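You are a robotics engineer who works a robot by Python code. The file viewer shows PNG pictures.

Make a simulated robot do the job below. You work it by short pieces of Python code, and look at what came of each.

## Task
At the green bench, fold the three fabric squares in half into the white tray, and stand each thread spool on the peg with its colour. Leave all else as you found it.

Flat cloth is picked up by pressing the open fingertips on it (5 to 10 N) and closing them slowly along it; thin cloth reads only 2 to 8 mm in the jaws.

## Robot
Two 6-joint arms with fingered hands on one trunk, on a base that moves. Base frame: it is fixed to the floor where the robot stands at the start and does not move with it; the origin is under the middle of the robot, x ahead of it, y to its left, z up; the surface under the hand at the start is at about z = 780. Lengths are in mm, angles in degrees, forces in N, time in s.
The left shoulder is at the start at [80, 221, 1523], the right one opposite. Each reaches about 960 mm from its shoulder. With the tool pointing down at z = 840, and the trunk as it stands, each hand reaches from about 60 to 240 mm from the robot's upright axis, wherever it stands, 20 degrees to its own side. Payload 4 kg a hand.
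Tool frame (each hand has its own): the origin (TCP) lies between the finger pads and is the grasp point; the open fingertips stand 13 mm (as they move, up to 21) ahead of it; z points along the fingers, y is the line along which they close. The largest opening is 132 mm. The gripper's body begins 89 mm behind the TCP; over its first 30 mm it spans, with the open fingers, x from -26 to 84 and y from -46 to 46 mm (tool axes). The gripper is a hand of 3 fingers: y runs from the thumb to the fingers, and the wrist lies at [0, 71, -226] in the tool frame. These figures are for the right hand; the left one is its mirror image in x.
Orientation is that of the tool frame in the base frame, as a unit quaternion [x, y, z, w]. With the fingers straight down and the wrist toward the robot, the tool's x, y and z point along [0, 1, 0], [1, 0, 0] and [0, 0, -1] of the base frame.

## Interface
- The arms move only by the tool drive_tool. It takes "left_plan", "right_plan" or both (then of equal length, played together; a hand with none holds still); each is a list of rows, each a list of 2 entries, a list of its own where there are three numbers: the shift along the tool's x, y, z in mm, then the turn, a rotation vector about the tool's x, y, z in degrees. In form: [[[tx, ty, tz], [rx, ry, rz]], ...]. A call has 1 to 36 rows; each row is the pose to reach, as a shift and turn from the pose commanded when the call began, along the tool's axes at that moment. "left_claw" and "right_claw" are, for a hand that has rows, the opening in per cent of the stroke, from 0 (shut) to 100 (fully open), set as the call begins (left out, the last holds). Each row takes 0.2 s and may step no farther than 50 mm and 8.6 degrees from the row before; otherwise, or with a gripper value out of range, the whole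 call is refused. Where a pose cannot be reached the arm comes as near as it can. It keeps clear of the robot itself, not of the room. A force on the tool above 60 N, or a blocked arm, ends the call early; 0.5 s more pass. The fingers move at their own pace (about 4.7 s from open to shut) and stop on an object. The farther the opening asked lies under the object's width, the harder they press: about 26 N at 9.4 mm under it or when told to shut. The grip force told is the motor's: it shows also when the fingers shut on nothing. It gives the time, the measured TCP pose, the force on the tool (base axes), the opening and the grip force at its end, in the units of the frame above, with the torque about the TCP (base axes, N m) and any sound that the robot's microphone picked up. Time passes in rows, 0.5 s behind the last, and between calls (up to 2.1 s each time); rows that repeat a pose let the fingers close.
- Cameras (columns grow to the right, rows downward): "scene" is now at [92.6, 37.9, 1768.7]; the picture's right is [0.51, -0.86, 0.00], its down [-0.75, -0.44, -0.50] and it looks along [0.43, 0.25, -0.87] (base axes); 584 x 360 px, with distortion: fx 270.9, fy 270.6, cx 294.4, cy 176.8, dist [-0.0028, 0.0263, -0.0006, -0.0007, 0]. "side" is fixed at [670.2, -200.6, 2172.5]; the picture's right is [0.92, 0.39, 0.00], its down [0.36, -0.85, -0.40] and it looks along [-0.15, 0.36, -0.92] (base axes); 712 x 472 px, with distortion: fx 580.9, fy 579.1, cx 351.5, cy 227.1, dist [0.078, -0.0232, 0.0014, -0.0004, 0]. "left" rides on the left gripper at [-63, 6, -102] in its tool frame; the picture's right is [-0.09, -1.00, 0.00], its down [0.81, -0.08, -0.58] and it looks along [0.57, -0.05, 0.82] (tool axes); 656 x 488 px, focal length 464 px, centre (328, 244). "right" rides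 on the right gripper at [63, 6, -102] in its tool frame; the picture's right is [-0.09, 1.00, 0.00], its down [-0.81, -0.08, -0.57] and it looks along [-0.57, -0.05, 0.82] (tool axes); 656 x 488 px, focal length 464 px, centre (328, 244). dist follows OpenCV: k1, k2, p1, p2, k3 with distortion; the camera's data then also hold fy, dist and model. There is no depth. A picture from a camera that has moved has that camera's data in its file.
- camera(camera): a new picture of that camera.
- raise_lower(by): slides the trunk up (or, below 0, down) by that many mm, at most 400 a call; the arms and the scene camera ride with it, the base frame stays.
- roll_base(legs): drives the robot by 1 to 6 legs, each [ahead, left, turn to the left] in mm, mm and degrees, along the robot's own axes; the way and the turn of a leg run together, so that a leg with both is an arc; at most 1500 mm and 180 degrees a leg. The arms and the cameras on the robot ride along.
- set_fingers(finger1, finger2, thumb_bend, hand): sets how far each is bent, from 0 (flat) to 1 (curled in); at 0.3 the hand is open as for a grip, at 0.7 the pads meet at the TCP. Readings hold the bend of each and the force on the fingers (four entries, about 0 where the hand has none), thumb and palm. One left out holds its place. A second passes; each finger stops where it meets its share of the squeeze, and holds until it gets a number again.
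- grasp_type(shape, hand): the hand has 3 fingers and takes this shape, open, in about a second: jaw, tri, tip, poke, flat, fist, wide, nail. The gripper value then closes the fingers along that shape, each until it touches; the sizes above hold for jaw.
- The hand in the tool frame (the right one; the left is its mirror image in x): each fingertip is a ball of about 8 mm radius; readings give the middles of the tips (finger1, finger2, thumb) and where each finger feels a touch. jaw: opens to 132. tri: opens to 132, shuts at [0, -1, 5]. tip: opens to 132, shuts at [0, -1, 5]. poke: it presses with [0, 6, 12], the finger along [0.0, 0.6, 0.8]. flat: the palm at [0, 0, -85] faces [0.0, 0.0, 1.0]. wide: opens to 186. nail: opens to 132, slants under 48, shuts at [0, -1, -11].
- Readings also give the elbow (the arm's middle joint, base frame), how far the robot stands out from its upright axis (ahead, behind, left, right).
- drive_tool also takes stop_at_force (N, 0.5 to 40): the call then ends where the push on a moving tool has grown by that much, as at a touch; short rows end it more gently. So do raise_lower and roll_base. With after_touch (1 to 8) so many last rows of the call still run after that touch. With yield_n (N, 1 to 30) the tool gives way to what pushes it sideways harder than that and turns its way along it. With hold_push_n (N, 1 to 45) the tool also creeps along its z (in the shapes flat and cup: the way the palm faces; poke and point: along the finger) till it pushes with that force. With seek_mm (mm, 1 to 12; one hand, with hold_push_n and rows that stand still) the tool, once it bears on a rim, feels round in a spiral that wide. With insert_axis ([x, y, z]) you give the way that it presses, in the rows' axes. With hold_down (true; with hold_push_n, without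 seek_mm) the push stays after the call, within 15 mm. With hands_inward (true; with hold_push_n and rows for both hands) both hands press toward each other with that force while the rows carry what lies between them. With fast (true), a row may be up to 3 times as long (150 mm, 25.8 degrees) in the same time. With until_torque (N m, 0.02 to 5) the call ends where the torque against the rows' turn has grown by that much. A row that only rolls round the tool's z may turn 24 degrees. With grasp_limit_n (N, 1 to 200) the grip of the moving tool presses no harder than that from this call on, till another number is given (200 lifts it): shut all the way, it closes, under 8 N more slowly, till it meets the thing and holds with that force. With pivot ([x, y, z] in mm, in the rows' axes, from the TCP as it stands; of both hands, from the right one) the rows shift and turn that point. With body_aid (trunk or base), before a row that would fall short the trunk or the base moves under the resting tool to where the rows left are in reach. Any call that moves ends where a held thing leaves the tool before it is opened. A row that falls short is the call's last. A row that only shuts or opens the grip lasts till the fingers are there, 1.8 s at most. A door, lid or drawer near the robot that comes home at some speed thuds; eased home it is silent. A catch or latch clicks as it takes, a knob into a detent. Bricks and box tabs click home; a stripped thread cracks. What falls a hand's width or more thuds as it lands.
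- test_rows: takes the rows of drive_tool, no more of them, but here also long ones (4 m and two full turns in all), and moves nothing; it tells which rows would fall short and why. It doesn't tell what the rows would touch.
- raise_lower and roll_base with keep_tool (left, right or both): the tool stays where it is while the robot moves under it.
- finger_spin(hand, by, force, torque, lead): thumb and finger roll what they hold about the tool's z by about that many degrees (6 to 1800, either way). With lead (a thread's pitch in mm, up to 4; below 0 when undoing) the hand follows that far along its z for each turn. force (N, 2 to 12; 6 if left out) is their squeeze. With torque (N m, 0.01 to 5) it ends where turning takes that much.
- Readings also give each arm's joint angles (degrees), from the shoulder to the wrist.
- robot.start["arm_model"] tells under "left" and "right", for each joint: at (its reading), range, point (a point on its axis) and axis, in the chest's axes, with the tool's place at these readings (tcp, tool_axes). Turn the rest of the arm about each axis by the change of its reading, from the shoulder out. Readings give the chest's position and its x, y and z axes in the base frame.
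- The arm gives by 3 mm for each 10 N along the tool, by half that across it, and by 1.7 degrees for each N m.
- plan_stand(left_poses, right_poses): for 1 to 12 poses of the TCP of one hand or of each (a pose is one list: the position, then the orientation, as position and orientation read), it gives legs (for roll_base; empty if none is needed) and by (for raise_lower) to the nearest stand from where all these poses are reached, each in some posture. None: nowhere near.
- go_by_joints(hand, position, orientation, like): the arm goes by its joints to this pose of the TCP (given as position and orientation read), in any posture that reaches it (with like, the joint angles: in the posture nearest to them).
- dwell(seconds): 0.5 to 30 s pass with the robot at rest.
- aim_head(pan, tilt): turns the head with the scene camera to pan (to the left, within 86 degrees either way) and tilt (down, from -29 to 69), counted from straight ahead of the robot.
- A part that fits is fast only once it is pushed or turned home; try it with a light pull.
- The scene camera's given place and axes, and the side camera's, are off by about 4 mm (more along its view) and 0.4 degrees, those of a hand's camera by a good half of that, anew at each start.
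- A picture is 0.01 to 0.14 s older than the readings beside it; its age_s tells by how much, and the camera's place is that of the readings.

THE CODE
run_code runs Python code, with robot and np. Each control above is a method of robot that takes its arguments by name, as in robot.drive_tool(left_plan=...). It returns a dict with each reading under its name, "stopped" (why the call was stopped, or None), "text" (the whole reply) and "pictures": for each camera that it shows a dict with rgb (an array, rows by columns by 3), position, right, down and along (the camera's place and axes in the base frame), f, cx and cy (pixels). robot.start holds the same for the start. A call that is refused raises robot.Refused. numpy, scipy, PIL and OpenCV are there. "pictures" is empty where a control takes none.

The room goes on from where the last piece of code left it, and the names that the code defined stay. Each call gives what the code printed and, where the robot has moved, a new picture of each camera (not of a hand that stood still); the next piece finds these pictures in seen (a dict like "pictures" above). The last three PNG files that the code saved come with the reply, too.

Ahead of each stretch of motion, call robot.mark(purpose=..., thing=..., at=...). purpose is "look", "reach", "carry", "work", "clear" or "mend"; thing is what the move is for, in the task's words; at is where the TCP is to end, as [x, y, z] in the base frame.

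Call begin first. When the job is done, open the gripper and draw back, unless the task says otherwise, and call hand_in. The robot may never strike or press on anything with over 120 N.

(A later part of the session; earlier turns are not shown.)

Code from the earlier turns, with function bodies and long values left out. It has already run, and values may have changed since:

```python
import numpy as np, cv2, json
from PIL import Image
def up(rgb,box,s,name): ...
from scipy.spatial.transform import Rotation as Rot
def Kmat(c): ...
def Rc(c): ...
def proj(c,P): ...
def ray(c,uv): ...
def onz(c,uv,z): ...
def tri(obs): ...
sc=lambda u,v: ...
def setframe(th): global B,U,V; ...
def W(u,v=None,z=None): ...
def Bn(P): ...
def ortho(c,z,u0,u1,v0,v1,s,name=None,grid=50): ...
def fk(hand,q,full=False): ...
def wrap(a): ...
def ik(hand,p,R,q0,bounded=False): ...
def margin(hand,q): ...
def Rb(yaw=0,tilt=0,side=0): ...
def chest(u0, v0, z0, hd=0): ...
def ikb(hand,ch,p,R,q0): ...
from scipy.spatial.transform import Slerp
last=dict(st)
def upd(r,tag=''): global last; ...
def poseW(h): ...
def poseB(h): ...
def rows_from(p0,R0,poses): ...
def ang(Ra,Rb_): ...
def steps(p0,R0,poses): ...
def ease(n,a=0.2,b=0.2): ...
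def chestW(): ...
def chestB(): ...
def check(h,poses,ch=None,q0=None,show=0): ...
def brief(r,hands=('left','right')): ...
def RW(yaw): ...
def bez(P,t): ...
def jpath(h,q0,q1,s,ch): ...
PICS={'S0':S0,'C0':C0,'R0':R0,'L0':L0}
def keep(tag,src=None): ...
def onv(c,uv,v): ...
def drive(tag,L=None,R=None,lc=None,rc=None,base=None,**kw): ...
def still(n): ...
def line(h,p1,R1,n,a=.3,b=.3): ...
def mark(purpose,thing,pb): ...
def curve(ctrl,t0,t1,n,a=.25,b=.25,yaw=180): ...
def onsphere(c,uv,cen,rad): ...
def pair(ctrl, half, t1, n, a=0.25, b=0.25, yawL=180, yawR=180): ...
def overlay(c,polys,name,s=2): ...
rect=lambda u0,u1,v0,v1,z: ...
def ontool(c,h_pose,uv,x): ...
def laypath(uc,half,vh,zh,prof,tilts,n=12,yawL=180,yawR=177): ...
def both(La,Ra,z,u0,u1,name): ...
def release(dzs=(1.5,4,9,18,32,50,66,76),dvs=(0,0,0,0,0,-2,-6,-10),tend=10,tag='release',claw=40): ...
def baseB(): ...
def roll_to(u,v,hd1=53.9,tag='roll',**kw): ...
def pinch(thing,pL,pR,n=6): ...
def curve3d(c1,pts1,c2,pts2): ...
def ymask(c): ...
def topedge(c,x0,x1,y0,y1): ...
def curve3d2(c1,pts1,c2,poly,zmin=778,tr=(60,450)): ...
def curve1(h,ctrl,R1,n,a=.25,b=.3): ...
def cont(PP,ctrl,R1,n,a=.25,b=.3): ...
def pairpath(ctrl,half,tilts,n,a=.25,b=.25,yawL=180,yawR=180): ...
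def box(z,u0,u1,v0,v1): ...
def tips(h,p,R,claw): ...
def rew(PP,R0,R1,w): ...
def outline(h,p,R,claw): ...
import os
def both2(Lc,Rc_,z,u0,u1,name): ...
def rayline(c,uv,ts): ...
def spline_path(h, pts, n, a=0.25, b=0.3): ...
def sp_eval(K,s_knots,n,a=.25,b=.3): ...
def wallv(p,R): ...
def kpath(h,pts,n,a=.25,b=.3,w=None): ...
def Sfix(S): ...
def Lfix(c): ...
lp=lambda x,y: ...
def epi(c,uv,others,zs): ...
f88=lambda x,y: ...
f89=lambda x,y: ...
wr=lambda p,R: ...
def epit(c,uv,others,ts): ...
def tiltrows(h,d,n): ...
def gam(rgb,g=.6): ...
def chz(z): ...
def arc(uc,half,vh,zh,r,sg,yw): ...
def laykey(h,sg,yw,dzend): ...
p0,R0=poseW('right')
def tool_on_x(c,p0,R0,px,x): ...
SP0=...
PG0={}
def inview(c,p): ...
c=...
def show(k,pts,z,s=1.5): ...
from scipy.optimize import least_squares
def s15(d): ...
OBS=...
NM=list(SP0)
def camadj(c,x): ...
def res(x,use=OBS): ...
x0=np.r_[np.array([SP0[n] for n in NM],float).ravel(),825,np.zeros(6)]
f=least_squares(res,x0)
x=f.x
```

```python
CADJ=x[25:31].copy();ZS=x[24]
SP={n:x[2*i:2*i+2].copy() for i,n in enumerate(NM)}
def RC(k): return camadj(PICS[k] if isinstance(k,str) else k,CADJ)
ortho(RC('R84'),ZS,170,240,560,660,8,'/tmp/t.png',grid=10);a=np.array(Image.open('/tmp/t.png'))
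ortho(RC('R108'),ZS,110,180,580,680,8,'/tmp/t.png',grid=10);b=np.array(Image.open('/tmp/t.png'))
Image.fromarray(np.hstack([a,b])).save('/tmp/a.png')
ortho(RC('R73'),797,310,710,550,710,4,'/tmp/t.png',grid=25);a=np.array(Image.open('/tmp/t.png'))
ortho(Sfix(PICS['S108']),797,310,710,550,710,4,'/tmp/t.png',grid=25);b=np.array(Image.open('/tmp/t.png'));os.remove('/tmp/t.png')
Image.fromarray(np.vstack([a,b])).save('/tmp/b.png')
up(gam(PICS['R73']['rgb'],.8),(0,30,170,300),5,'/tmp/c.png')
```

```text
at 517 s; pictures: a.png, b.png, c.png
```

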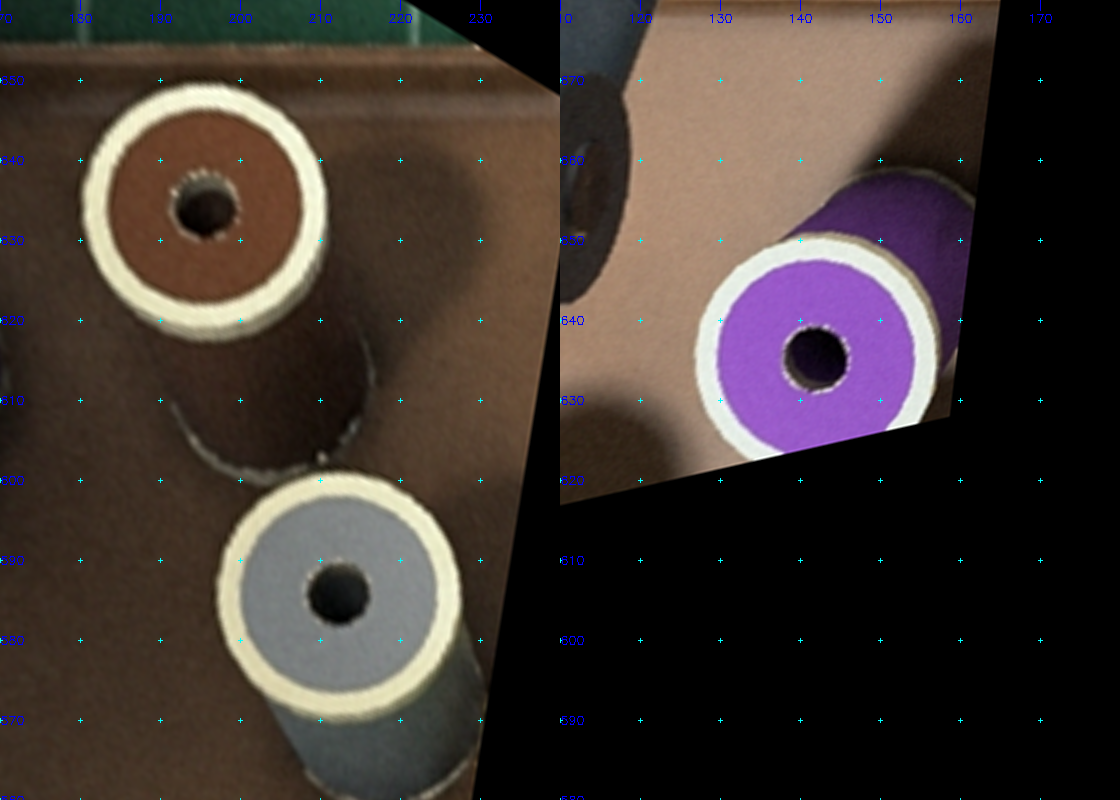

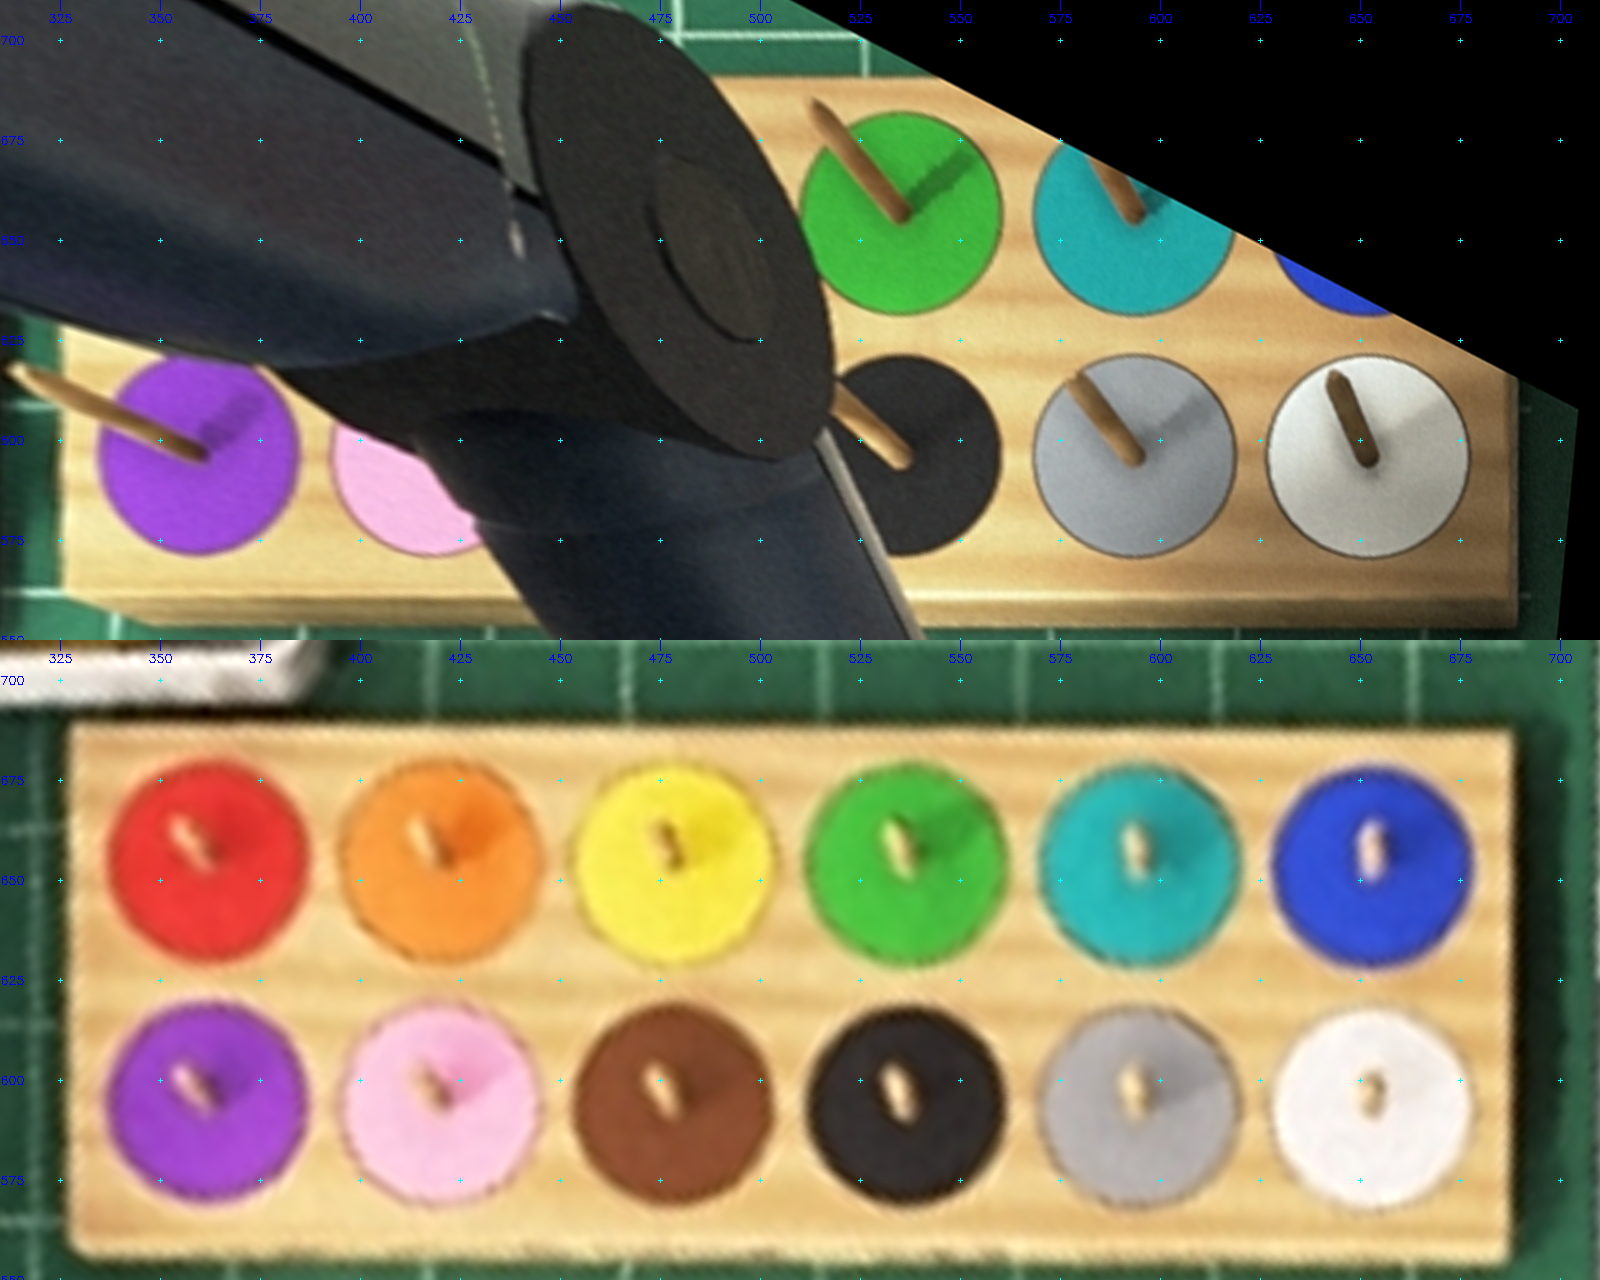

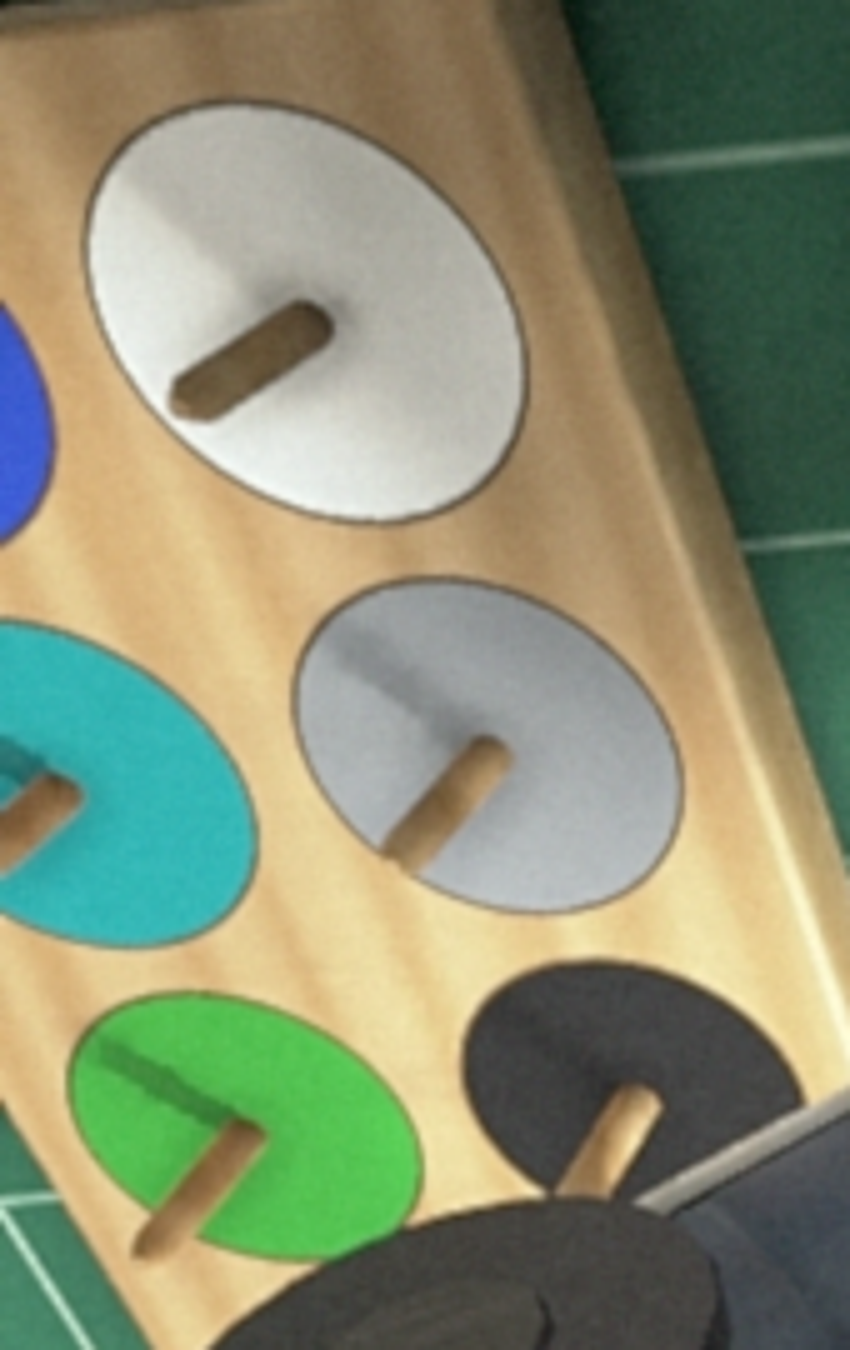

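```python
ZB=799.;ZT=831.;ZG=821.5
PG={}
for i,n in enumerate('red orange yellow green teal blue'.split()): PG[n]=np.array([361.8+58.05*i,655.3-.1*i])
for i,n in enumerate('purple pink brown black grey white'.split()): PG[n]=np.array([361.8+58.05*i,595.3-.1*i])
def fpts(a=29):
    P=[]
    for x,sg in((12,1),(-12,1),(0,-1)):
        for t in np.linspace(0,1,7): P.append((x,sg*(a+15*t),5-17*t,8.3+(1.7 if t>.8 else 0)))
        for t in np.linspace(0,1,5): P.append((x,sg*(a+15+16*t),-12-27*t,10.5))
    return np.array(P)
FP=fpts()
def clear(p,yaw,others,ztop=-6):
    R=Rb(yaw);Q=(R@FP[:,:3].T).T+[p[0],p[1],0];best=99
    for o in others:
        dr=np.maximum(np.hypot(Q[:,0]-o[0],Q[:,1]-o[1])-15.2,0);dz=np.maximum(Q[:,2]+ztop,0)
        best=min(best,(np.hypot(dr,dz)-FP[:,3]).min())
    return best
order='blue white teal grey green black yellow brown orange pink red purple'.split()
ys=list(range(105,200,10));print('      ',ys)
for i,n in enumerate(order):
    print(n.ljust(7),'pick ',[int(clear(SP[n],y,[SP[m] for m in order[i+1:]])) for y in ys])
for i,n in enumerate(order):
    print(n.ljust(7),'place',[int(clear(PG[n],y,[PG[m] for m in order[:i]])) for y in ys])
for n in('blue','white','green','red','purple'):
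    print('peg',n,[(y,)+tuple(float(v) for v in check('right',[(np.r_[PG[n],z],Rb(y)) for z in(895,895,835)])[:2]) for y in(115,125,135,145,155,165)])
for n in('blue','yellow','white','teal','orange','red'):
    print('spool',n,[(y,)+tuple(float(v) for v in check('right',[(np.r_[SP[n],z],Rb(y)) for z in(895,895,821)])[:2]) for y in(115,135,155,175,195)])
```

```text
[105, 115, 125, 135, 145, 155, 165, 175, 185, 195]
blue    pick  [-2, -3, -1, 3, 4, -1, -3, -3, -1, -3]
white   pick  [-8, -8, -8, -4, -3, -7, -7, -7, -4, 1]
teal    pick  [-7, -4, 0, 0, -5, -8, -8, -8, -6, -1]
grey    pick  [-3, 2, 10, 17, 18, 11, 3, -2, -6, -8]
green   pick  [-8, -6, -1, 3, 9, 14, 20, 25, 21, 16]
black   pick  [-3, 3, 3, 2, 4, 8, 15, 13, 7, 0]
yellow  pick  [33, 41, 48, 54, 59, 63, 56, 49, 41, 34]
brown   pick  [-8, -7, -4, 2, 9, 14, 19, 25, 30, 29]
orange  pick  [15, 9, 2, -4, -6, -7, -6, -6, -7, -6]
pink    pick  [34, 35, 39, 45, 52, 59, 67, 73, 79, 83]
red     pick  [99, 99, 99, 99, 99, 99, 99, 99, 99, 99]
purple  pick  [99, 99, 99, 99, 99, 99, 99, 99, 99, 99]
blue    place [99, 99, 99, 99, 99, 99, 99, 99, 99, 99]
white   place [36, 31, 24, 17, 9, 3, -2, -5, -5, -2]
teal    place [-3, 1, 8, 16, 23, 29, 34, 26, 20, 15]
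grey    place [-3, 1, 8, 13, 9, 3, -2, -5, -5, -2]
green   place [-3, 1, 8, 16, 23, 29, 34, 26, 20, 15]
black   place [-3, 1, 8, 13, 9, 3, -2, -5, -5, -2]
yellow  place [-3, 1, 8, 16, 23, 29, 34, 26, 20, 15]
brown   place [-3, 1, 8, 13, 9, 3, -2, -5, -5, -2]
orange  place [-3, 1, 8, 16, 23, 29, 34, 26, 20, 15]
pink    place [-3, 1, 8, 13, 9, 3, -2, -5, -5, -2]
red     place [-3, 1, 8, 16, 23, 29, 34, 26, 20, 15]
purple  place [-3, 1, 8, 13, 9, 3, -2, -5, -5, -2]
peg blue [(115, 29.1, 0.0), (125, 17.8, 0.0), (135, 5.9, 0.0), (145, -6.2, 0.0), (155, -19.8, 0.0), (165, -33.3, 0.0)]
peg white [(115, 23.5, 0.0), (125, 12.7, 0.0), (135, 1.6, 0.0), (145, -10.0, 0.0), (155, -22.7, 0.0), (165, -35.0, 0.0)]
peg green [(115, 35.3, 0.0), (125, 25.2, 0.0), (135, 14.6, 0.0), (145, 3.6, 0.0), (155, -7.6, 0.0), (165, -20.2, 0.0)]
peg red [(115, 24.7, 0.0), (125, 29.2, 0.0), (135, 29.5, 0.0), (145, 19.7, 0.0), (155, 9.4, 0.0), (165, -1.2, 0.0)]
peg purple [(115, 20.8, 0.0), (125, 25.4, 0.0), (135, 27.2, 0.0), (145, 17.7, 0.0), (155, 7.8, 0.0), (165, -2.5, 0.0)]
spool blue [(115, 18.1, 0.0), (135, 27.6, 0.0), (155, 19.5, 0.0), (175, -1.0, 0.0), (195, -24.3, 0.0)]
spool yellow [(115, 14.0, 0.0), (135, 23.8, 0.0), (155, 18.2, 0.0), (175, -1.7, 0.0), (195, -24.5, 0.0)]
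spool white [(115, 7.4, 0.0), (135, 18.0, 0.0), (155, 27.2, 0.0), (175, 13.8, 0.0), (195, -6.6, 0.0)]
spool teal [(115, 3.6, 0.0), (135, 14.1, 0.0), (155, 24.1, 0.0), (175, 29.3, 0.0), (195, 9.3, 0.0)]
spool orange [(115, 10.1, 1.8), (135, 23.0, 0.0), (155, 32.2, 0.0), (175, 32.4, 0.0), (195, 10.8, 0.0)]
spool red [(115, 6.2, 0.0), (135, 16.0, 0.0), (155, 25.9, 0.0), (175, 34.1, 0.0), (195, 13.8, 0.0)]
at 517 s; pictures: none, as the robot has not moved
```

```python
YS=np.arange(115,181,5)
Kp={};Kq={};Cp={};Cq={}
for n in NM:
    Kp[n]=np.array([(lambda m:m[0]>=5 and m[1]<.5)(check('right',[(np.r_[SP[n],z],Rb(y)) for z in(893,893,821)])) for y in YS])
    Kq[n]=np.array([(lambda m:m[0]>=5 and m[1]<.5)(check('right',[(np.r_[PG[n],z],Rb(y)) for z in(893,893,835)])) for y in YS])
    Cp[n]=np.array([[clear(SP[n],y,[SP[m]]) if m!=n else 99 for y in YS] for m in NM])
    Cq[n]=np.array([[clear(PG[n],y,[PG[m]]) if m!=n else 99 for y in YS] for m in NM])
def cost(n,done):
    rem=[j for j in range(12) if not done>>j&1];pl=[j for j in range(12) if done>>j&1]+[NM.index(n)]
    a=np.where(Kp[n],Cp[n][rem].min(0),-99);b=np.where(Kq[n],Cq[n][pl].min(0),-99)
    ca=np.maximum(11-a,0)**2+abs(YS-145)*.1;cb=np.maximum(11-b,0)**2+abs(YS-132)*.1
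    i,j=ca.argmin(),cb.argmin();return ca[i]+cb[j],(n,int(YS[i]),int(a[i]),int(YS[j]),int(b[j]))
best={0:(0,[])}
for S_ in range(4096):
    if S_ not in best: continue
    c0,pa=best[S_]
    for j,n in enumerate(NM):
        if S_>>j&1: continue
        c,inf=cost(n,S_)
        if S_==0: c+=np.hypot(*(SP[n]-[160,680]))*.1
        T=S_|1<<j
        if T not in best or c0+c<best[T][0]: best[T]=(c0+c,pa+[inf])
print(best[4095][0]);[print(p) for p in best[4095][1]];
```

```text
57.75310219863201
('blue', 140, 6, 130, 99)
('red', 135, 7, 130, 99)
('orange', 145, 32, 145, 11)
('pink', 160, 11, 130, 21)
('teal', 120, 11, 130, 12)
('green', 145, 13, 130, 12)
('white', 120, 13, 130, 21)
('grey', 145, 18, 130, 12)
('black', 145, 99, 130, 12)
('purple', 145, 21, 130, 12)
('yellow', 145, 59, 145, 11)
('brown', 145, 99, 145, 9)
at 517 s; pictures: none, as the robot has not moved
```

```python
PLAN=[('blue',140,130),('red',135,130),('orange',145,142),('pink',158,132),('teal',121,130),('green',145,130),('white',122,128),('grey',145,130),('black',140,132),('purple',145,132),('yellow',140,142),('brown',140,142)]
YO=1.2  # spool centre lies this far toward the fingers
def tcp_for(c,yaw,z,off=(0,YO)): 
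    R=Rb(yaw);p=np.r_[c[:2],z]-R@np.array([off[0],off[1],0]);return p,R
p1,R1=tcp_for(SP['blue'],140,866)
n=14
Lp=curve1('left',[(-70,640,945),(-150,480,950),(-190,370,935)],Rb(212,0),n,.3,.35)
Rp=curve1('right',[(180,690,912),(p1[0],p1[1],905),p1],R1,n,.3,.45)
print(check('left',Lp)[:2],check('right',Rp)[:2],check('left',Lp)[2][-1],steps(*poseB('left'),Lp))
mark('reach','blue thread spool',p1)
r=drive('hover',Lp,Rp,None,30);brief(r)
```

```text
(np.float64(2.1), np.float64(0.0)) (np.float64(13.1), np.float64(0.0)) [  -3.4  -16.     0.   144.9  -21.9  -94.2 -153. ] (np.float64(36.02561006769037), np.float64(2.9439260585236284))
stopped: None t 520.7 base [42.6, -27.3, 53.8] chest z 1346.1
left [-191.2  371.6  937.4] z [  -0.   -0. -100.] yaw -148.3 F [ 0.3 -0.3  0.1] w 47.1 grip 0.0 q [-3.9, -15.7, 0.0, 145.3, -22.2, -94.8, -153.2]
right [261.  643.3 867. ] z [   0.   -0. -100.] yaw 140.1 F [-0.4  0.1  0.7] w 39.6 grip 0.0 q [-6.6, 21.0, 0.0, 89.4, -28.2, -81.4, -136.7]
at 521 s; pictures: scene, right, left, side
```

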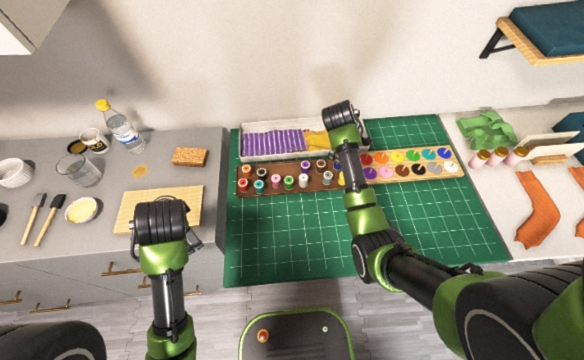

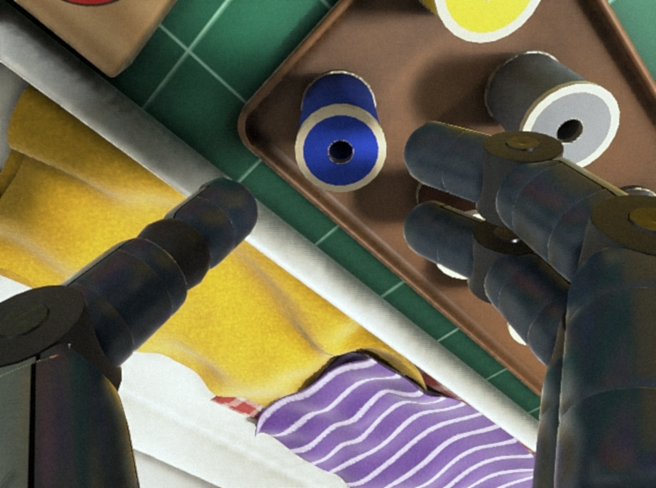

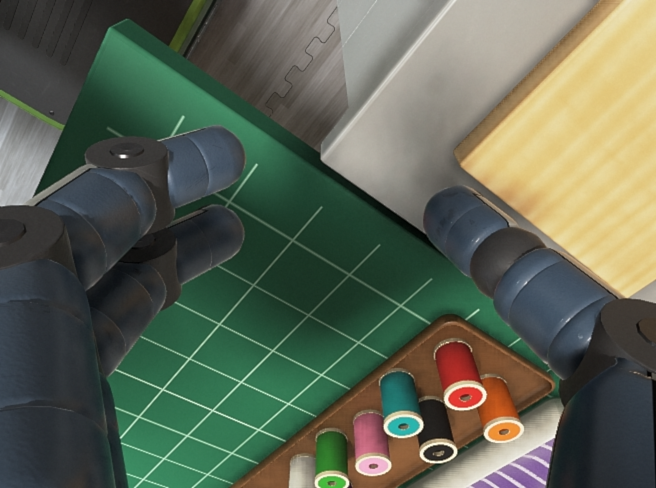

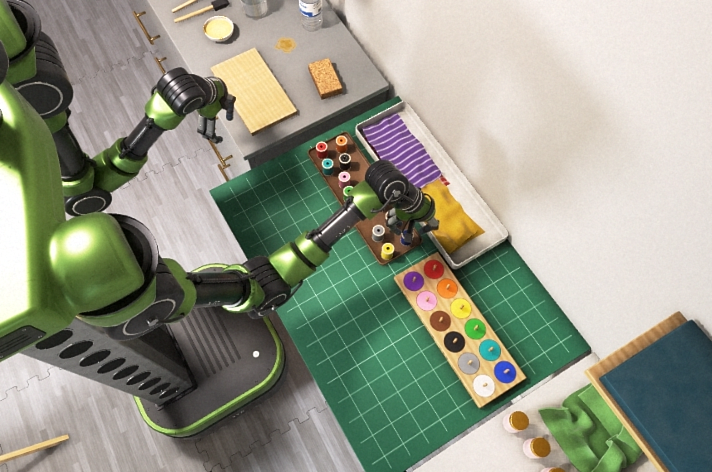

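```python
keep('110')
from scipy.ndimage import map_coordinates,gaussian_filter1d
def edgefit(c,cen,z,r0,win=3.,iters=3,thr=25,fixr=False,dark=False):
    img=c['rgb'].astype(float);cen=np.array(cen[:2],float);r=r0;th=np.radians(np.arange(0,360,4))
    for it in range(iters):
        w=win if it==0 else min(win,1.5)
        rs=np.arange(r-w-.6,r+w+.61,.1)
        P=np.stack([cen[0]+np.outer(np.cos(th),rs),cen[1]+np.outer(np.sin(th),rs),np.full((len(th),len(rs)),z)],-1).reshape(-1,3)
        q=proj(c,W(P));ok=((q[:,0]>1)&(q[:,0]<img.shape[1]-2)&(q[:,1]>1)&(q[:,1]<img.shape[0]-2)).reshape(len(th),-1).all(1)
        V=np.stack([map_coordinates(img[...,k],[q[:,1],q[:,0]],order=1) for k in range(3)],-1).reshape(len(th),len(rs),3)
        if dark: g=gaussian_filter1d(V.sum(2),3,axis=1,order=2)*100
        else: g=np.linalg.norm(gaussian_filter1d(V,2,axis=1,order=1),axis=2)*10
        g[:,:6]=0;g[:,-6:]=0
        j=g.argmax(1);s=g.max(1);ok&=s>thr
        if ok.sum()<8: return None
        X=cen+np.c_[np.cos(th),np.sin(th)]*rs[j][:,None];X=X[ok]
        bestc=None;rng=np.random.default_rng(0)
        for k in range(300):
            a,b,d=X[rng.choice(len(X),3,replace=False)]
            A=2*np.array([b-a,d-a]);
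            if abs(np.linalg.det(A))<20: continue
            m=np.linalg.solve(A,[b@b-a@a,d@d-a@a]);rr=np.linalg.norm(a-m)
            if abs(rr-r0)>.06*r0: continue
            inl=abs(np.linalg.norm(X-m,axis=1)-rr)<.25
            if bestc is None or inl.sum()>bestc[0].sum(): bestc=(inl,m,rr)
        if bestc is None: return None
        inl,m,rr=bestc;Xi=X[inl]
        f=least_squares(lambda y:np.linalg.norm(Xi-y[:2],axis=1)-(r0 if fixr else y[2]),np.r_[m,rr]);cen=f.x[:2];r=r0 if fixr else f.x[2]
    return cen,r,int(inl.sum()),float(np.std(f.fun))
def fmt(o): return None if o is None else (np.round(o[0],2).tolist(),round(o[1],2),o[2],round(o[3],2))
for k,ns in(('R110',('blue','grey','yellow')),('R84',('grey','brown','purple','green','pink','black','teal','orange','red')),('R104',('purple','white','green','red')),('R108',('purple','orange')),('R75',('purple','white','orange'))):
    for n in ns: print(k,n,np.round(SP[n],1),fmt(edgefit(RC(k),SP[n],ZS,12.2,2)))
im=show(RC('R110'),SP,ZS,2);Image.fromarray(im).save('/tmp/a.png')
```

```text
R110 blue [259.8 642.7] ([259.67, 641.31], np.float64(12.34), 90, 0.05)
R110 grey [212.6 585.4] ([212.97, 584.6], np.float64(12.41), 63, 0.06)
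R110 yellow [265.7 579.9] ([265.91, 581.34], np.float64(12.68), 21, 0.13)
R84 grey [212.6 585.4] ([212.27, 585.73], np.float64(12.38), 90, 0.07)
R84 brown [195.7 633.8] ([195.53, 634.23], np.float64(12.29), 90, 0.07)
R84 purple [142. 635.] ([141.58, 635.16], np.float64(12.29), 90, 0.09)
R84 green [ 80.3 578.7] ([79.35, 579.09], np.float64(12.31), 89, 0.11)
R84 pink [ 36.7 589.9] ([36.47, 590.06], np.float64(12.41), 73, 0.13)
R84 black [ -9.5 619.1] ([-10.18, 619.47], np.float64(12.07), 87, 0.12)
R84 teal [-20.7 572.1] ([-20.08, 572.3], np.float64(12.26), 84, 0.13)
R84 orange [-61.7 639.3] ([-61.84, 639.18], np.float64(12.15), 80, 0.12)
R84 red [-72.6 583.8] ([-73.09, 584.07], np.float64(11.96), 79, 0.12)
R104 purple [142. 635.] ([141.62, 635.05], np.float64(12.24), 90, 0.09)
R104 white [129.3 583.7] ([128.73, 583.83], np.float64(12.48), 86, 0.1)
R104 green [ 80.3 578.7] ([79.47, 579.04], np.float64(12.3), 90, 0.1)
R104 red [-72.6 583.8] ([-72.64, 583.89], np.float64(11.97), 78, 0.12)
R108 purple [142. 635.] ([141.91, 635.2], np.float64(12.37), 68, 0.05)
R108 orange [-61.7 639.3] ([-61.6, 639.0], np.float64(12.35), 49, 0.12)
R75 purple [142. 635.] ([142.09, 634.97], np.float64(12.29), 84, 0.07)
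R75 white [129.3 583.7] None
R75 orange [-61.7 639.3] ([-61.43, 638.83], np.float64(12.27), 71, 0.13)
at 521 s; pictures: a.png
```

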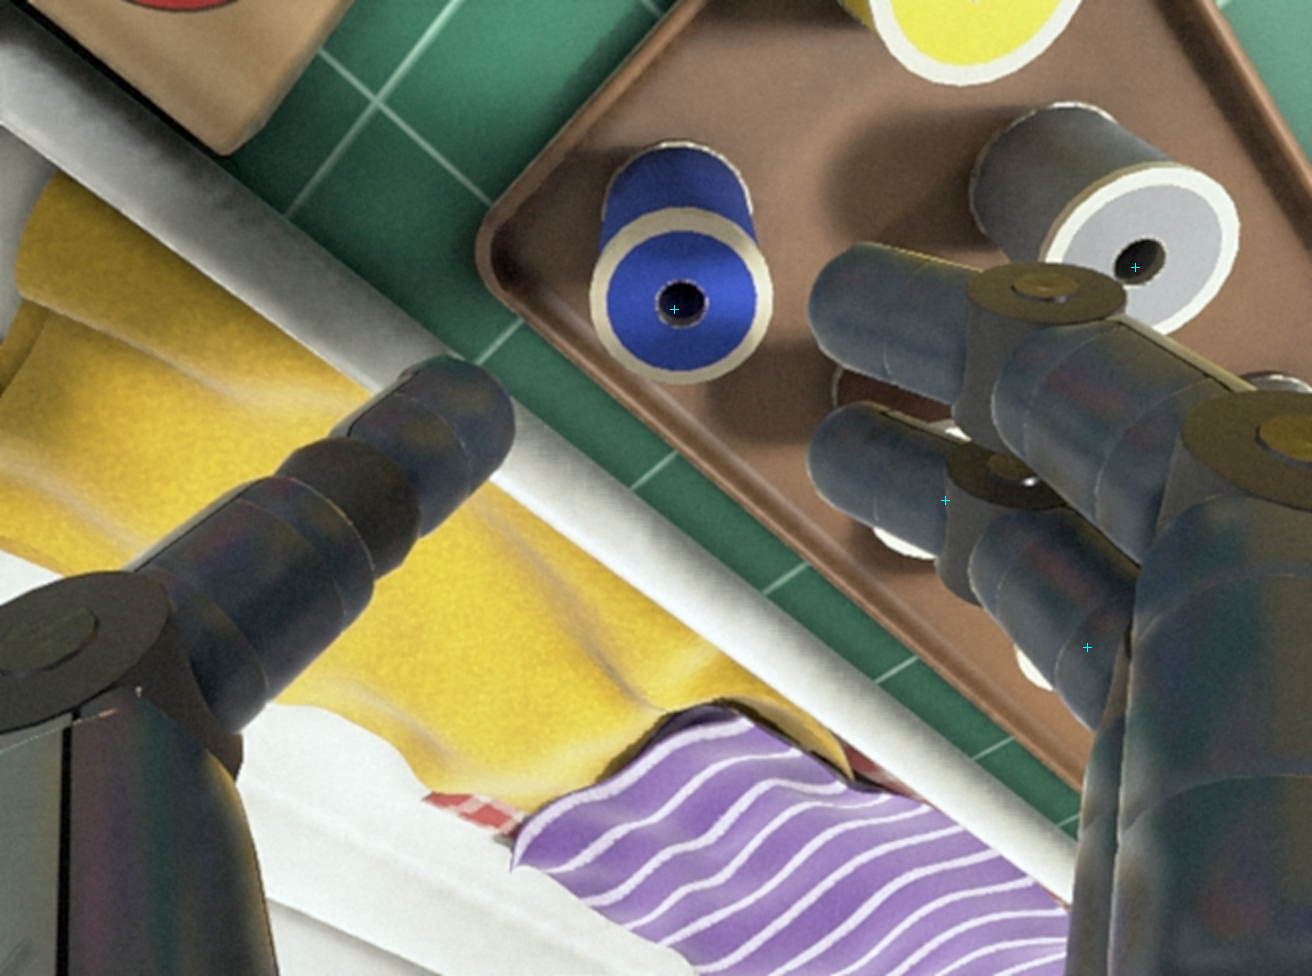

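```python
SP['blue']=np.array([259.7,641.4]);SP['yellow']=np.array([265.8,580.6]);SP['grey']=np.array([212.7,585.1])
for n,v in dict(purple=(141.8,635.1),white=(128.8,583.8),green=(79.5,579),pink=(36.5,590),black=(-10.2,619.4),teal=(-20.2,572.3),orange=(-61.6,639),red=(-72.8,584),brown=(195.6,634)).items(): SP[n]=np.array(v,float)
p1,R1=tcp_for(SP['blue'],140,ZG)
mark('reach','blue thread spool',p1)
r=drive('down',None,line('right',p1,R1,5,.25,.5));brief(r,['right'])
assert not r['stopped'] and np.linalg.norm(r['right_force'])<3
r=upd(robot.drive_tool(right_plan=still(1),right_claw=0,grasp_limit_n=10),'grip');brief(r,['right']);print(r['right_fingertips'],r.get('right_touch'),r['right_finger forces'])
```

```text
stopped: None t 522.3 base [42.6, -27.3, 53.8] chest z 1346.1
right [260.2 642.1 821.9] z [   0.   -0. -100.] yaw 140.1 F [-0.1 -0.1 -0.1] w 39.6 grip 0.0 q [-6.7, 19.5, 0.0, 84.0, -28.9, -75.4, -133.2]
stopped: None t 524.1 base [42.6, -27.3, 53.8] chest z 1346.1
right [260.2 642.2 822.1] z [   0.   -0. -100.] yaw 140.1 F [-0.1  0.   0.4] w 21.0 grip 8.3 q [-6.7, 19.6, 0.0, 84.0, -28.9, -75.4, -133.2]
[[11.8, 18.4, 5.8], [-11.8, 19.5, 5.8], [0.1, -19.5, 3.6]] [[8.3, 13.1, 5.2], [-7.8, 15.0, 4.8], [-0.6, -12.1, 4.5]] [3.6, 3.8, 0.1, 0.1, 7.6, 0.0]
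at 524 s; pictures: scene, right, side
```

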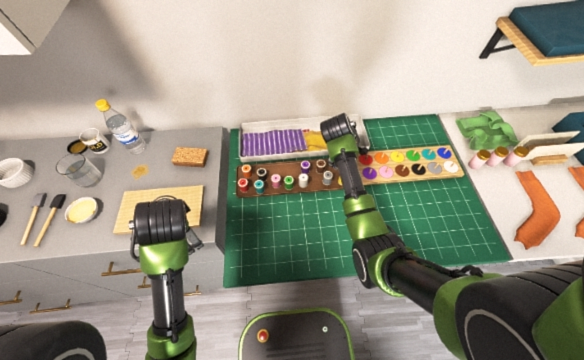

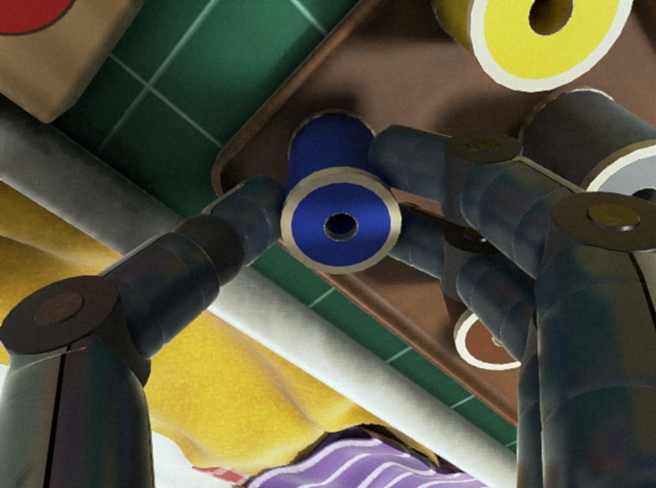

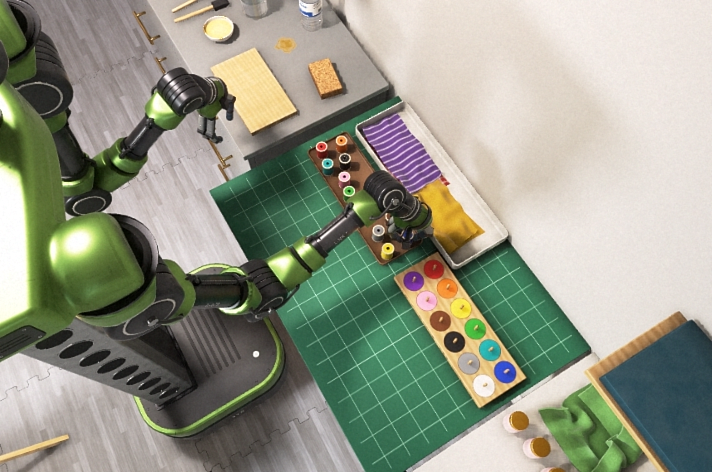

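```python
keep('111')
c=RC('R111')
for z in(826,827,827.6,828.5): print(z,fmt(edgefit(c,SP['blue'],z,12.3,2)))
print(fmt(edgefit(c,SP['yellow'],ZS,12.3,2)),fmt(edgefit(c,SP['brown'],ZS,12.3,2)))
ims=[]
for k in('R110','R111'):
  for z in(785,):
    ortho(RC(k),z,230,290,610,670,12,'/tmp/t.png',grid=10);im=gam(np.array(Image.open('/tmp/t.png')),.55)
    cv2.circle(im,(int((259.7-230)*12),int((670-641.4)*12)),int(15.15*12),(255,0,0),1);ims.append(im)
os.remove('/tmp/t.png');Image.fromarray(np.hstack(ims)).save('/tmp/a.png')
```

```text
826 ([258.52, 641.73], np.float64(12.64), 90, 0.11)
827 ([258.99, 641.29], np.float64(12.51), 90, 0.11)
827.6 ([259.29, 641.02], np.float64(12.44), 90, 0.11)
828.5 ([259.71, 640.62], np.float64(12.32), 90, 0.11)
([264.11, 580.7], np.float64(12.55), 25, 0.14) ([196.27, 632.96], np.float64(12.45), 42, 0.08)
at 524 s; pictures: a.png
```

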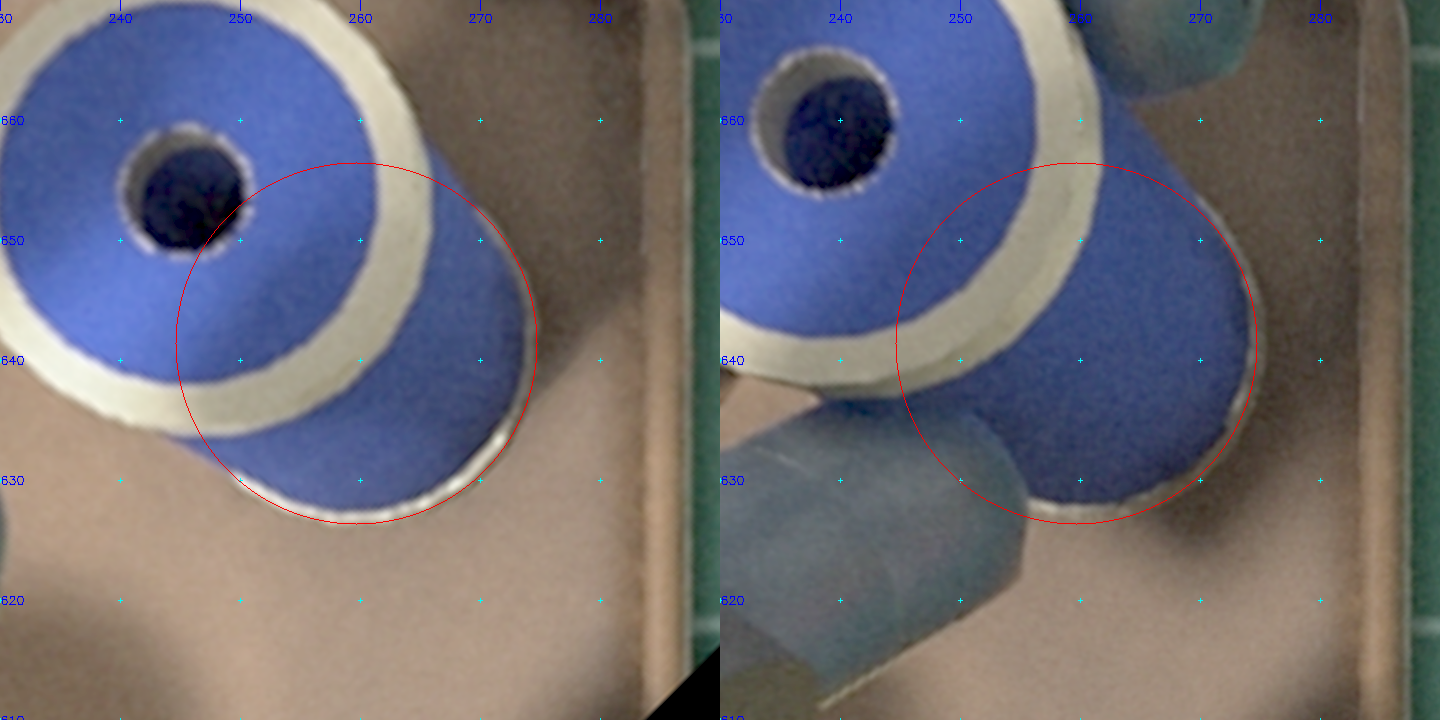

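```python
up(PICS['C111']['rgb'],(420,0,584,200),6,'/tmp/c.png')
up(PICS['S111']['rgb'],(460,300,712,472),5,'/tmp/s.png')
print(Bn(PICS['C111']['position']))
```

```text
[  57.8  109.2 1594.1]
at 524 s; pictures: c.png, s.png
```

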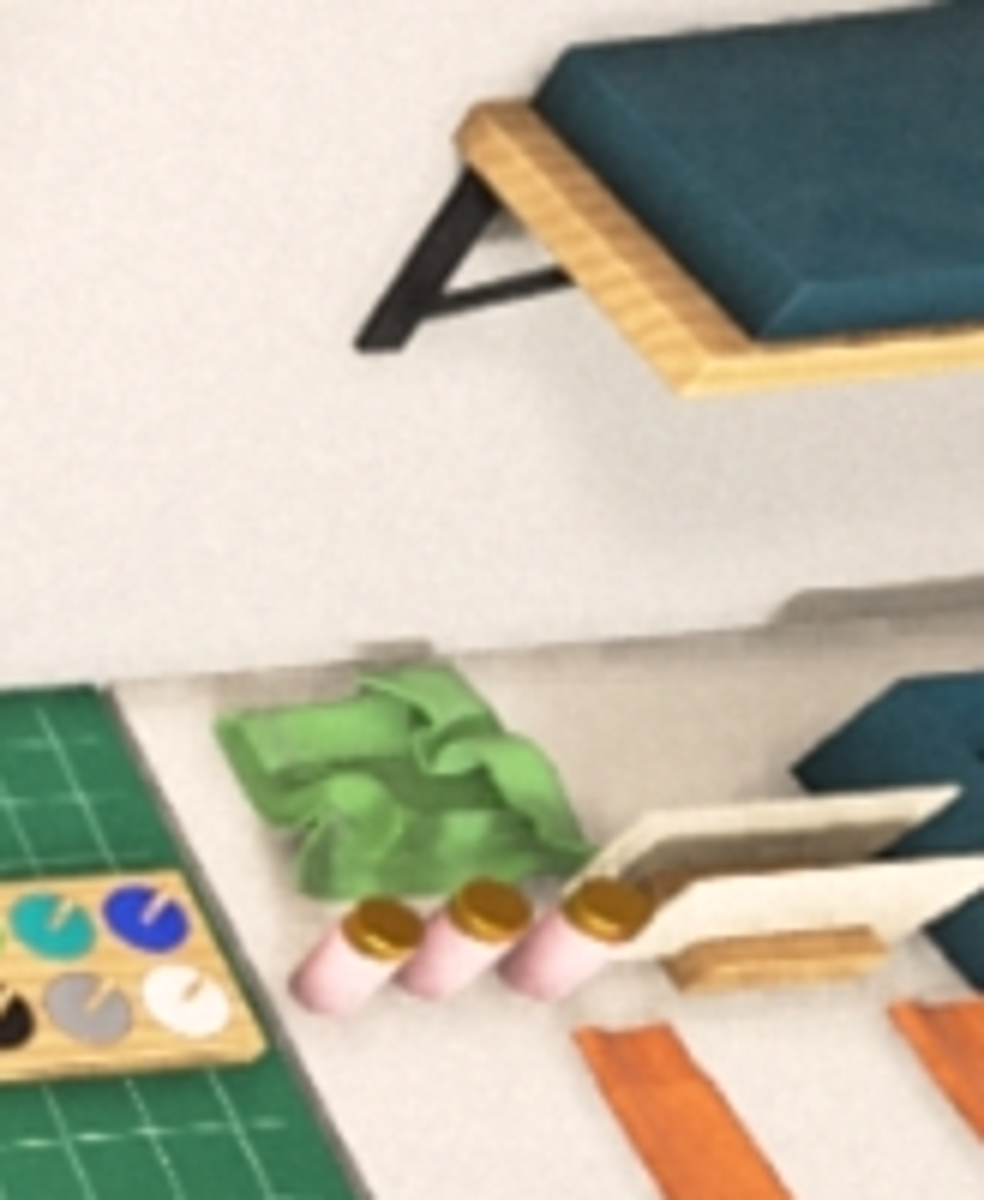

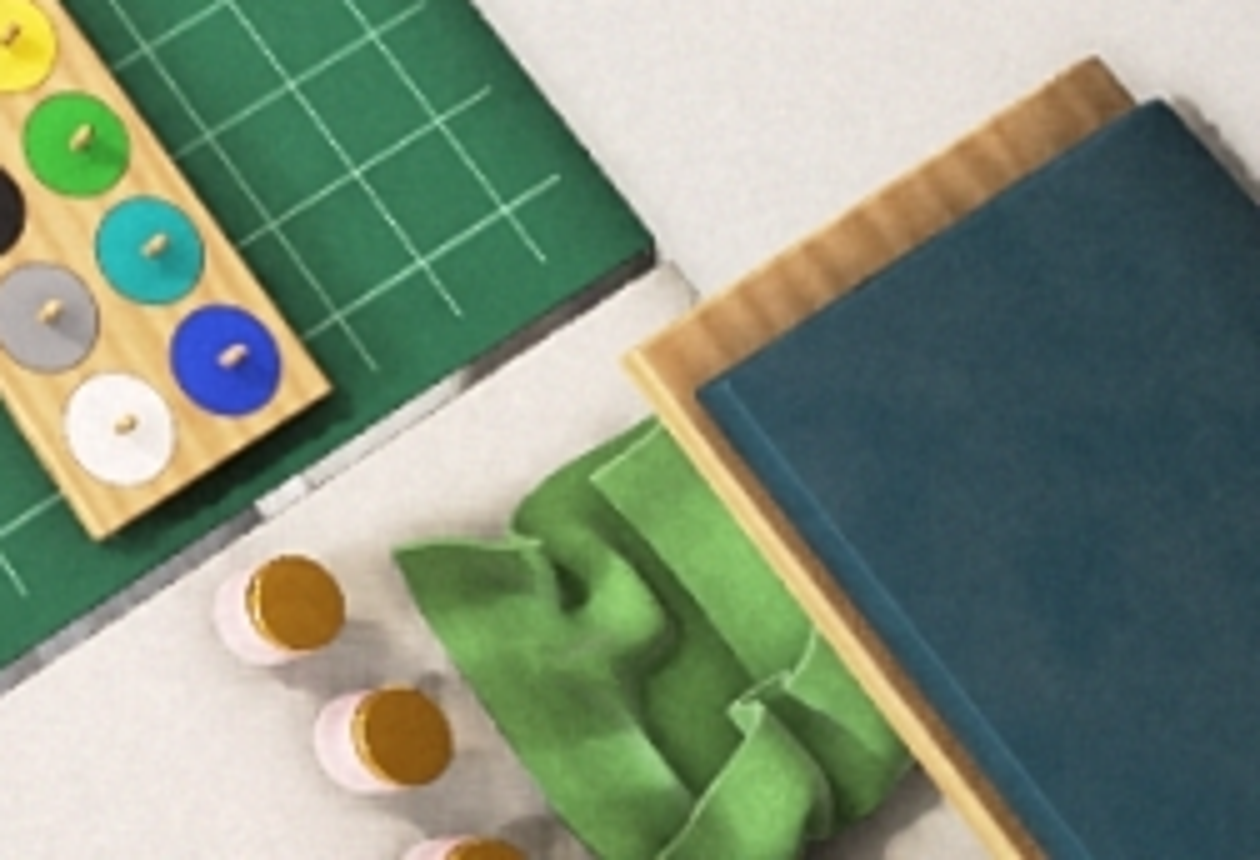

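```python
C=PICS['C111'];S=Sfix(PICS['S111'])
cp=lambda x,y:(420+x/6-.5,y/6-.5);sp=lambda x,y:(460+x/5-.5,300+y/5-.5)
for nm,a,b in[('cap',cp(388,922),sp(300,600)),('shelf front',cp(703,360),sp(630,353)),('shelf back',cp(480,105),sp(1095,58))]:
    P,e=tri([(C,a),(S,b)]);print(nm,Bn(P),e)
print(Bn(onv(C,[cp(358,348)],860)[0]) if True else '')
```

```text
cap [748.1 603.9 854.3] [array([0.5, 0.6]), array([ 0.6, -1.1])]
shelf front [ 720.4  665.8 1159.8] [array([1.5, 1.7]), array([ 1.4, -3. ])]
shelf back [ 723.6  868.  1159.9] [array([0.6, 0.8]), array([ 0.6, -1.6])]
[  85.4 1126.7 1040.5]
at 524 s; pictures: none, as the robot has not moved
```

```python
HS=42.6
placed=[];intray=[n for n in NM if n!='blue']
def obstacles(skip=()):
    O=[(*SP[n],15.2,ZS) for n in intray if n not in skip]+[(*PG[n],15.2,ZB+HS) for n in placed if n not in skip]+[(*PG[n],2.5,ZT) for n in NM if n not in placed and n not in skip]
    return O
def pathclear(PP,held,skip=(),a=29):
    F=fpts(20 if held else a);worst=(99,None);O=obstacles(skip)
    PP=[poseB('right')]+list(PP)
    for (pa,Ra),(pb,Rb_) in zip(PP[:-1],PP[1:]):
        for t in(.25,.5,.75,1):
            p=pa+(pb-pa)*t;Q=(Rb_@F[:,:3].T).T+p
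            for u,v,r,zt in O:
                d=(np.hypot(np.maximum(np.hypot(Q[:,0]-u,Q[:,1]-v)-r,0),np.maximum(Q[:,2]-zt,0))-F[:,3]).min()
                if held: d=min(d,np.hypot(max(np.hypot(p[0]-u,p[1]-v)-r-15.2,0),max(p[2]-37-zt,0)))
                if d<worst[0]: worst=(round(float(d),1),(round(u),round(v)),np.round(p).tolist())
    return worst
def hop(p1,R1,zc,z0c,z1c,r0=70,r1=55,vmax=42,acc=11,v0=2.5,v1=3.5,vv=20,start=None):
    # straight up to z0c, rounded over at height zc, rounded down to z1c, straight down to p1
    p0,R0=start or poseB('right');p1=np.array(p1,float);D=np.linalg.norm(p1[:2]-p0[:2]);e=(p1[:2]-p0[:2])/D
    k=min(1,D/(r0+r1));r0*=k;r1*=k;z0c=max(z0c,p0[2]);z1c=max(z1c,p1[2]);t=np.linspace(0,np.pi/2,60)
    sz=np.vstack([np.c_[np.zeros(30),np.linspace(p0[2],z0c,30)],np.c_[r0*(1-np.cos(t)),z0c+(zc-z0c)*np.sin(t)],np.c_[np.linspace(r0,D-r1,60),np.full(60,zc)],np.c_[D-r1+r1*np.sin(t),z1c+(zc-z1c)*np.cos(t)],np.c_[np.full(30,D),np.linspace(z1c,p1[2],30)]])
    d=np.r_[0,np.cumsum(np.linalg.norm(np.diff(sz,axis=0),axis=1))];s=np.linspace(0,d[-1],1500)
    h=np.interp(s,d,sz[:,0]);z=np.interp(s,d,sz[:,1])
    v=np.minimum.reduce([np.full_like(s,vmax),np.sqrt(v0**2+2*acc*.6*s),np.sqrt(v1**2+2*acc*.5*(d[-1]-s)),np.sqrt(vv**2+2*acc*h),np.sqrt((vv*.8)**2+2*acc*(D-h))])
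    T=np.r_[0,np.cumsum(np.diff(s)/((v[1:]+v[:-1])/2))];n=int(np.ceil(T[-1]));ts=np.arange(1,n+1)/n*T[-1]
    hh=np.interp(ts,T,h);zz=np.interp(ts,T,z);sl=Slerp([0,1],Rot.from_matrix([R0,R1]))
    w=np.clip(hh/D,0,1)
    return [(np.r_[p0[:2]+e*a,b],sl(c).as_matrix()) for a,b,c in zip(hh,zz,w)]
p1,R1=tcp_for(PG['blue'],129,875,(0.3,0.3))
PP=hop(p1,R1,897,858,875)
print(len(PP),[np.round(p).tolist() for p,R in PP],pathclear(PP,True),check('right',PP)[:2],steps(*poseB('right'),PP))
```

```text
18 [[260.0, 642.0, 827.0], [260.0, 642.0, 839.0], [260.0, 642.0, 856.0], [266.0, 642.0, 874.0], [287.0, 643.0, 889.0], [319.0, 644.0, 897.0], [358.0, 645.0, 897.0], [398.0, 647.0, 897.0], [438.0, 648.0, 897.0], [477.0, 649.0, 897.0], [517.0, 651.0, 897.0], [552.0, 652.0, 897.0], [582.0, 653.0, 897.0], [608.0, 654.0, 897.0], [628.0, 654.0, 893.0], [642.0, 655.0, 887.0], [650.0, 655.0, 880.0], [652.0, 655.0, 875.0]] (7.0, (652, 655), [652.0, 655.0, 875.0]) (np.float64(13.8), np.float64(0.0)) (np.float64(39.735688884247146), np.float64(1.1216591904635813))
at 524 s; pictures: none, as the robot has not moved
```

```python
mark('carry','blue thread spool',p1)
r=drive('carry',None,PP);brief(r,['right']);print(r['right_fingertips'],r.get('right_touch'),r['right_finger forces'])
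```

```text
stopped: None t 528.9 base [42.6, -27.3, 53.8] chest z 1346.1
right [652.6 654.7 874.5] z [   0.   -0. -100.] yaw 129.2 F [-0.4 -0.  -0.1] w 21.6 grip 9.9 q [31.7, 40.0, 0.0, 59.5, -13.9, -61.6, -158.6]
[[11.8, 18.4, 5.8], [-12.2, 18.4, 5.5], [0.1, -19.5, 3.6]] [[8.1, 13.3, 4.9], [-8.2, 15.2, 5.2], [0.2, -11.9, 3.7]] [5.1, 5.0, 0.0, 0.0, 9.9, 0.0]
at 529 s; pictures: scene, right, side
```

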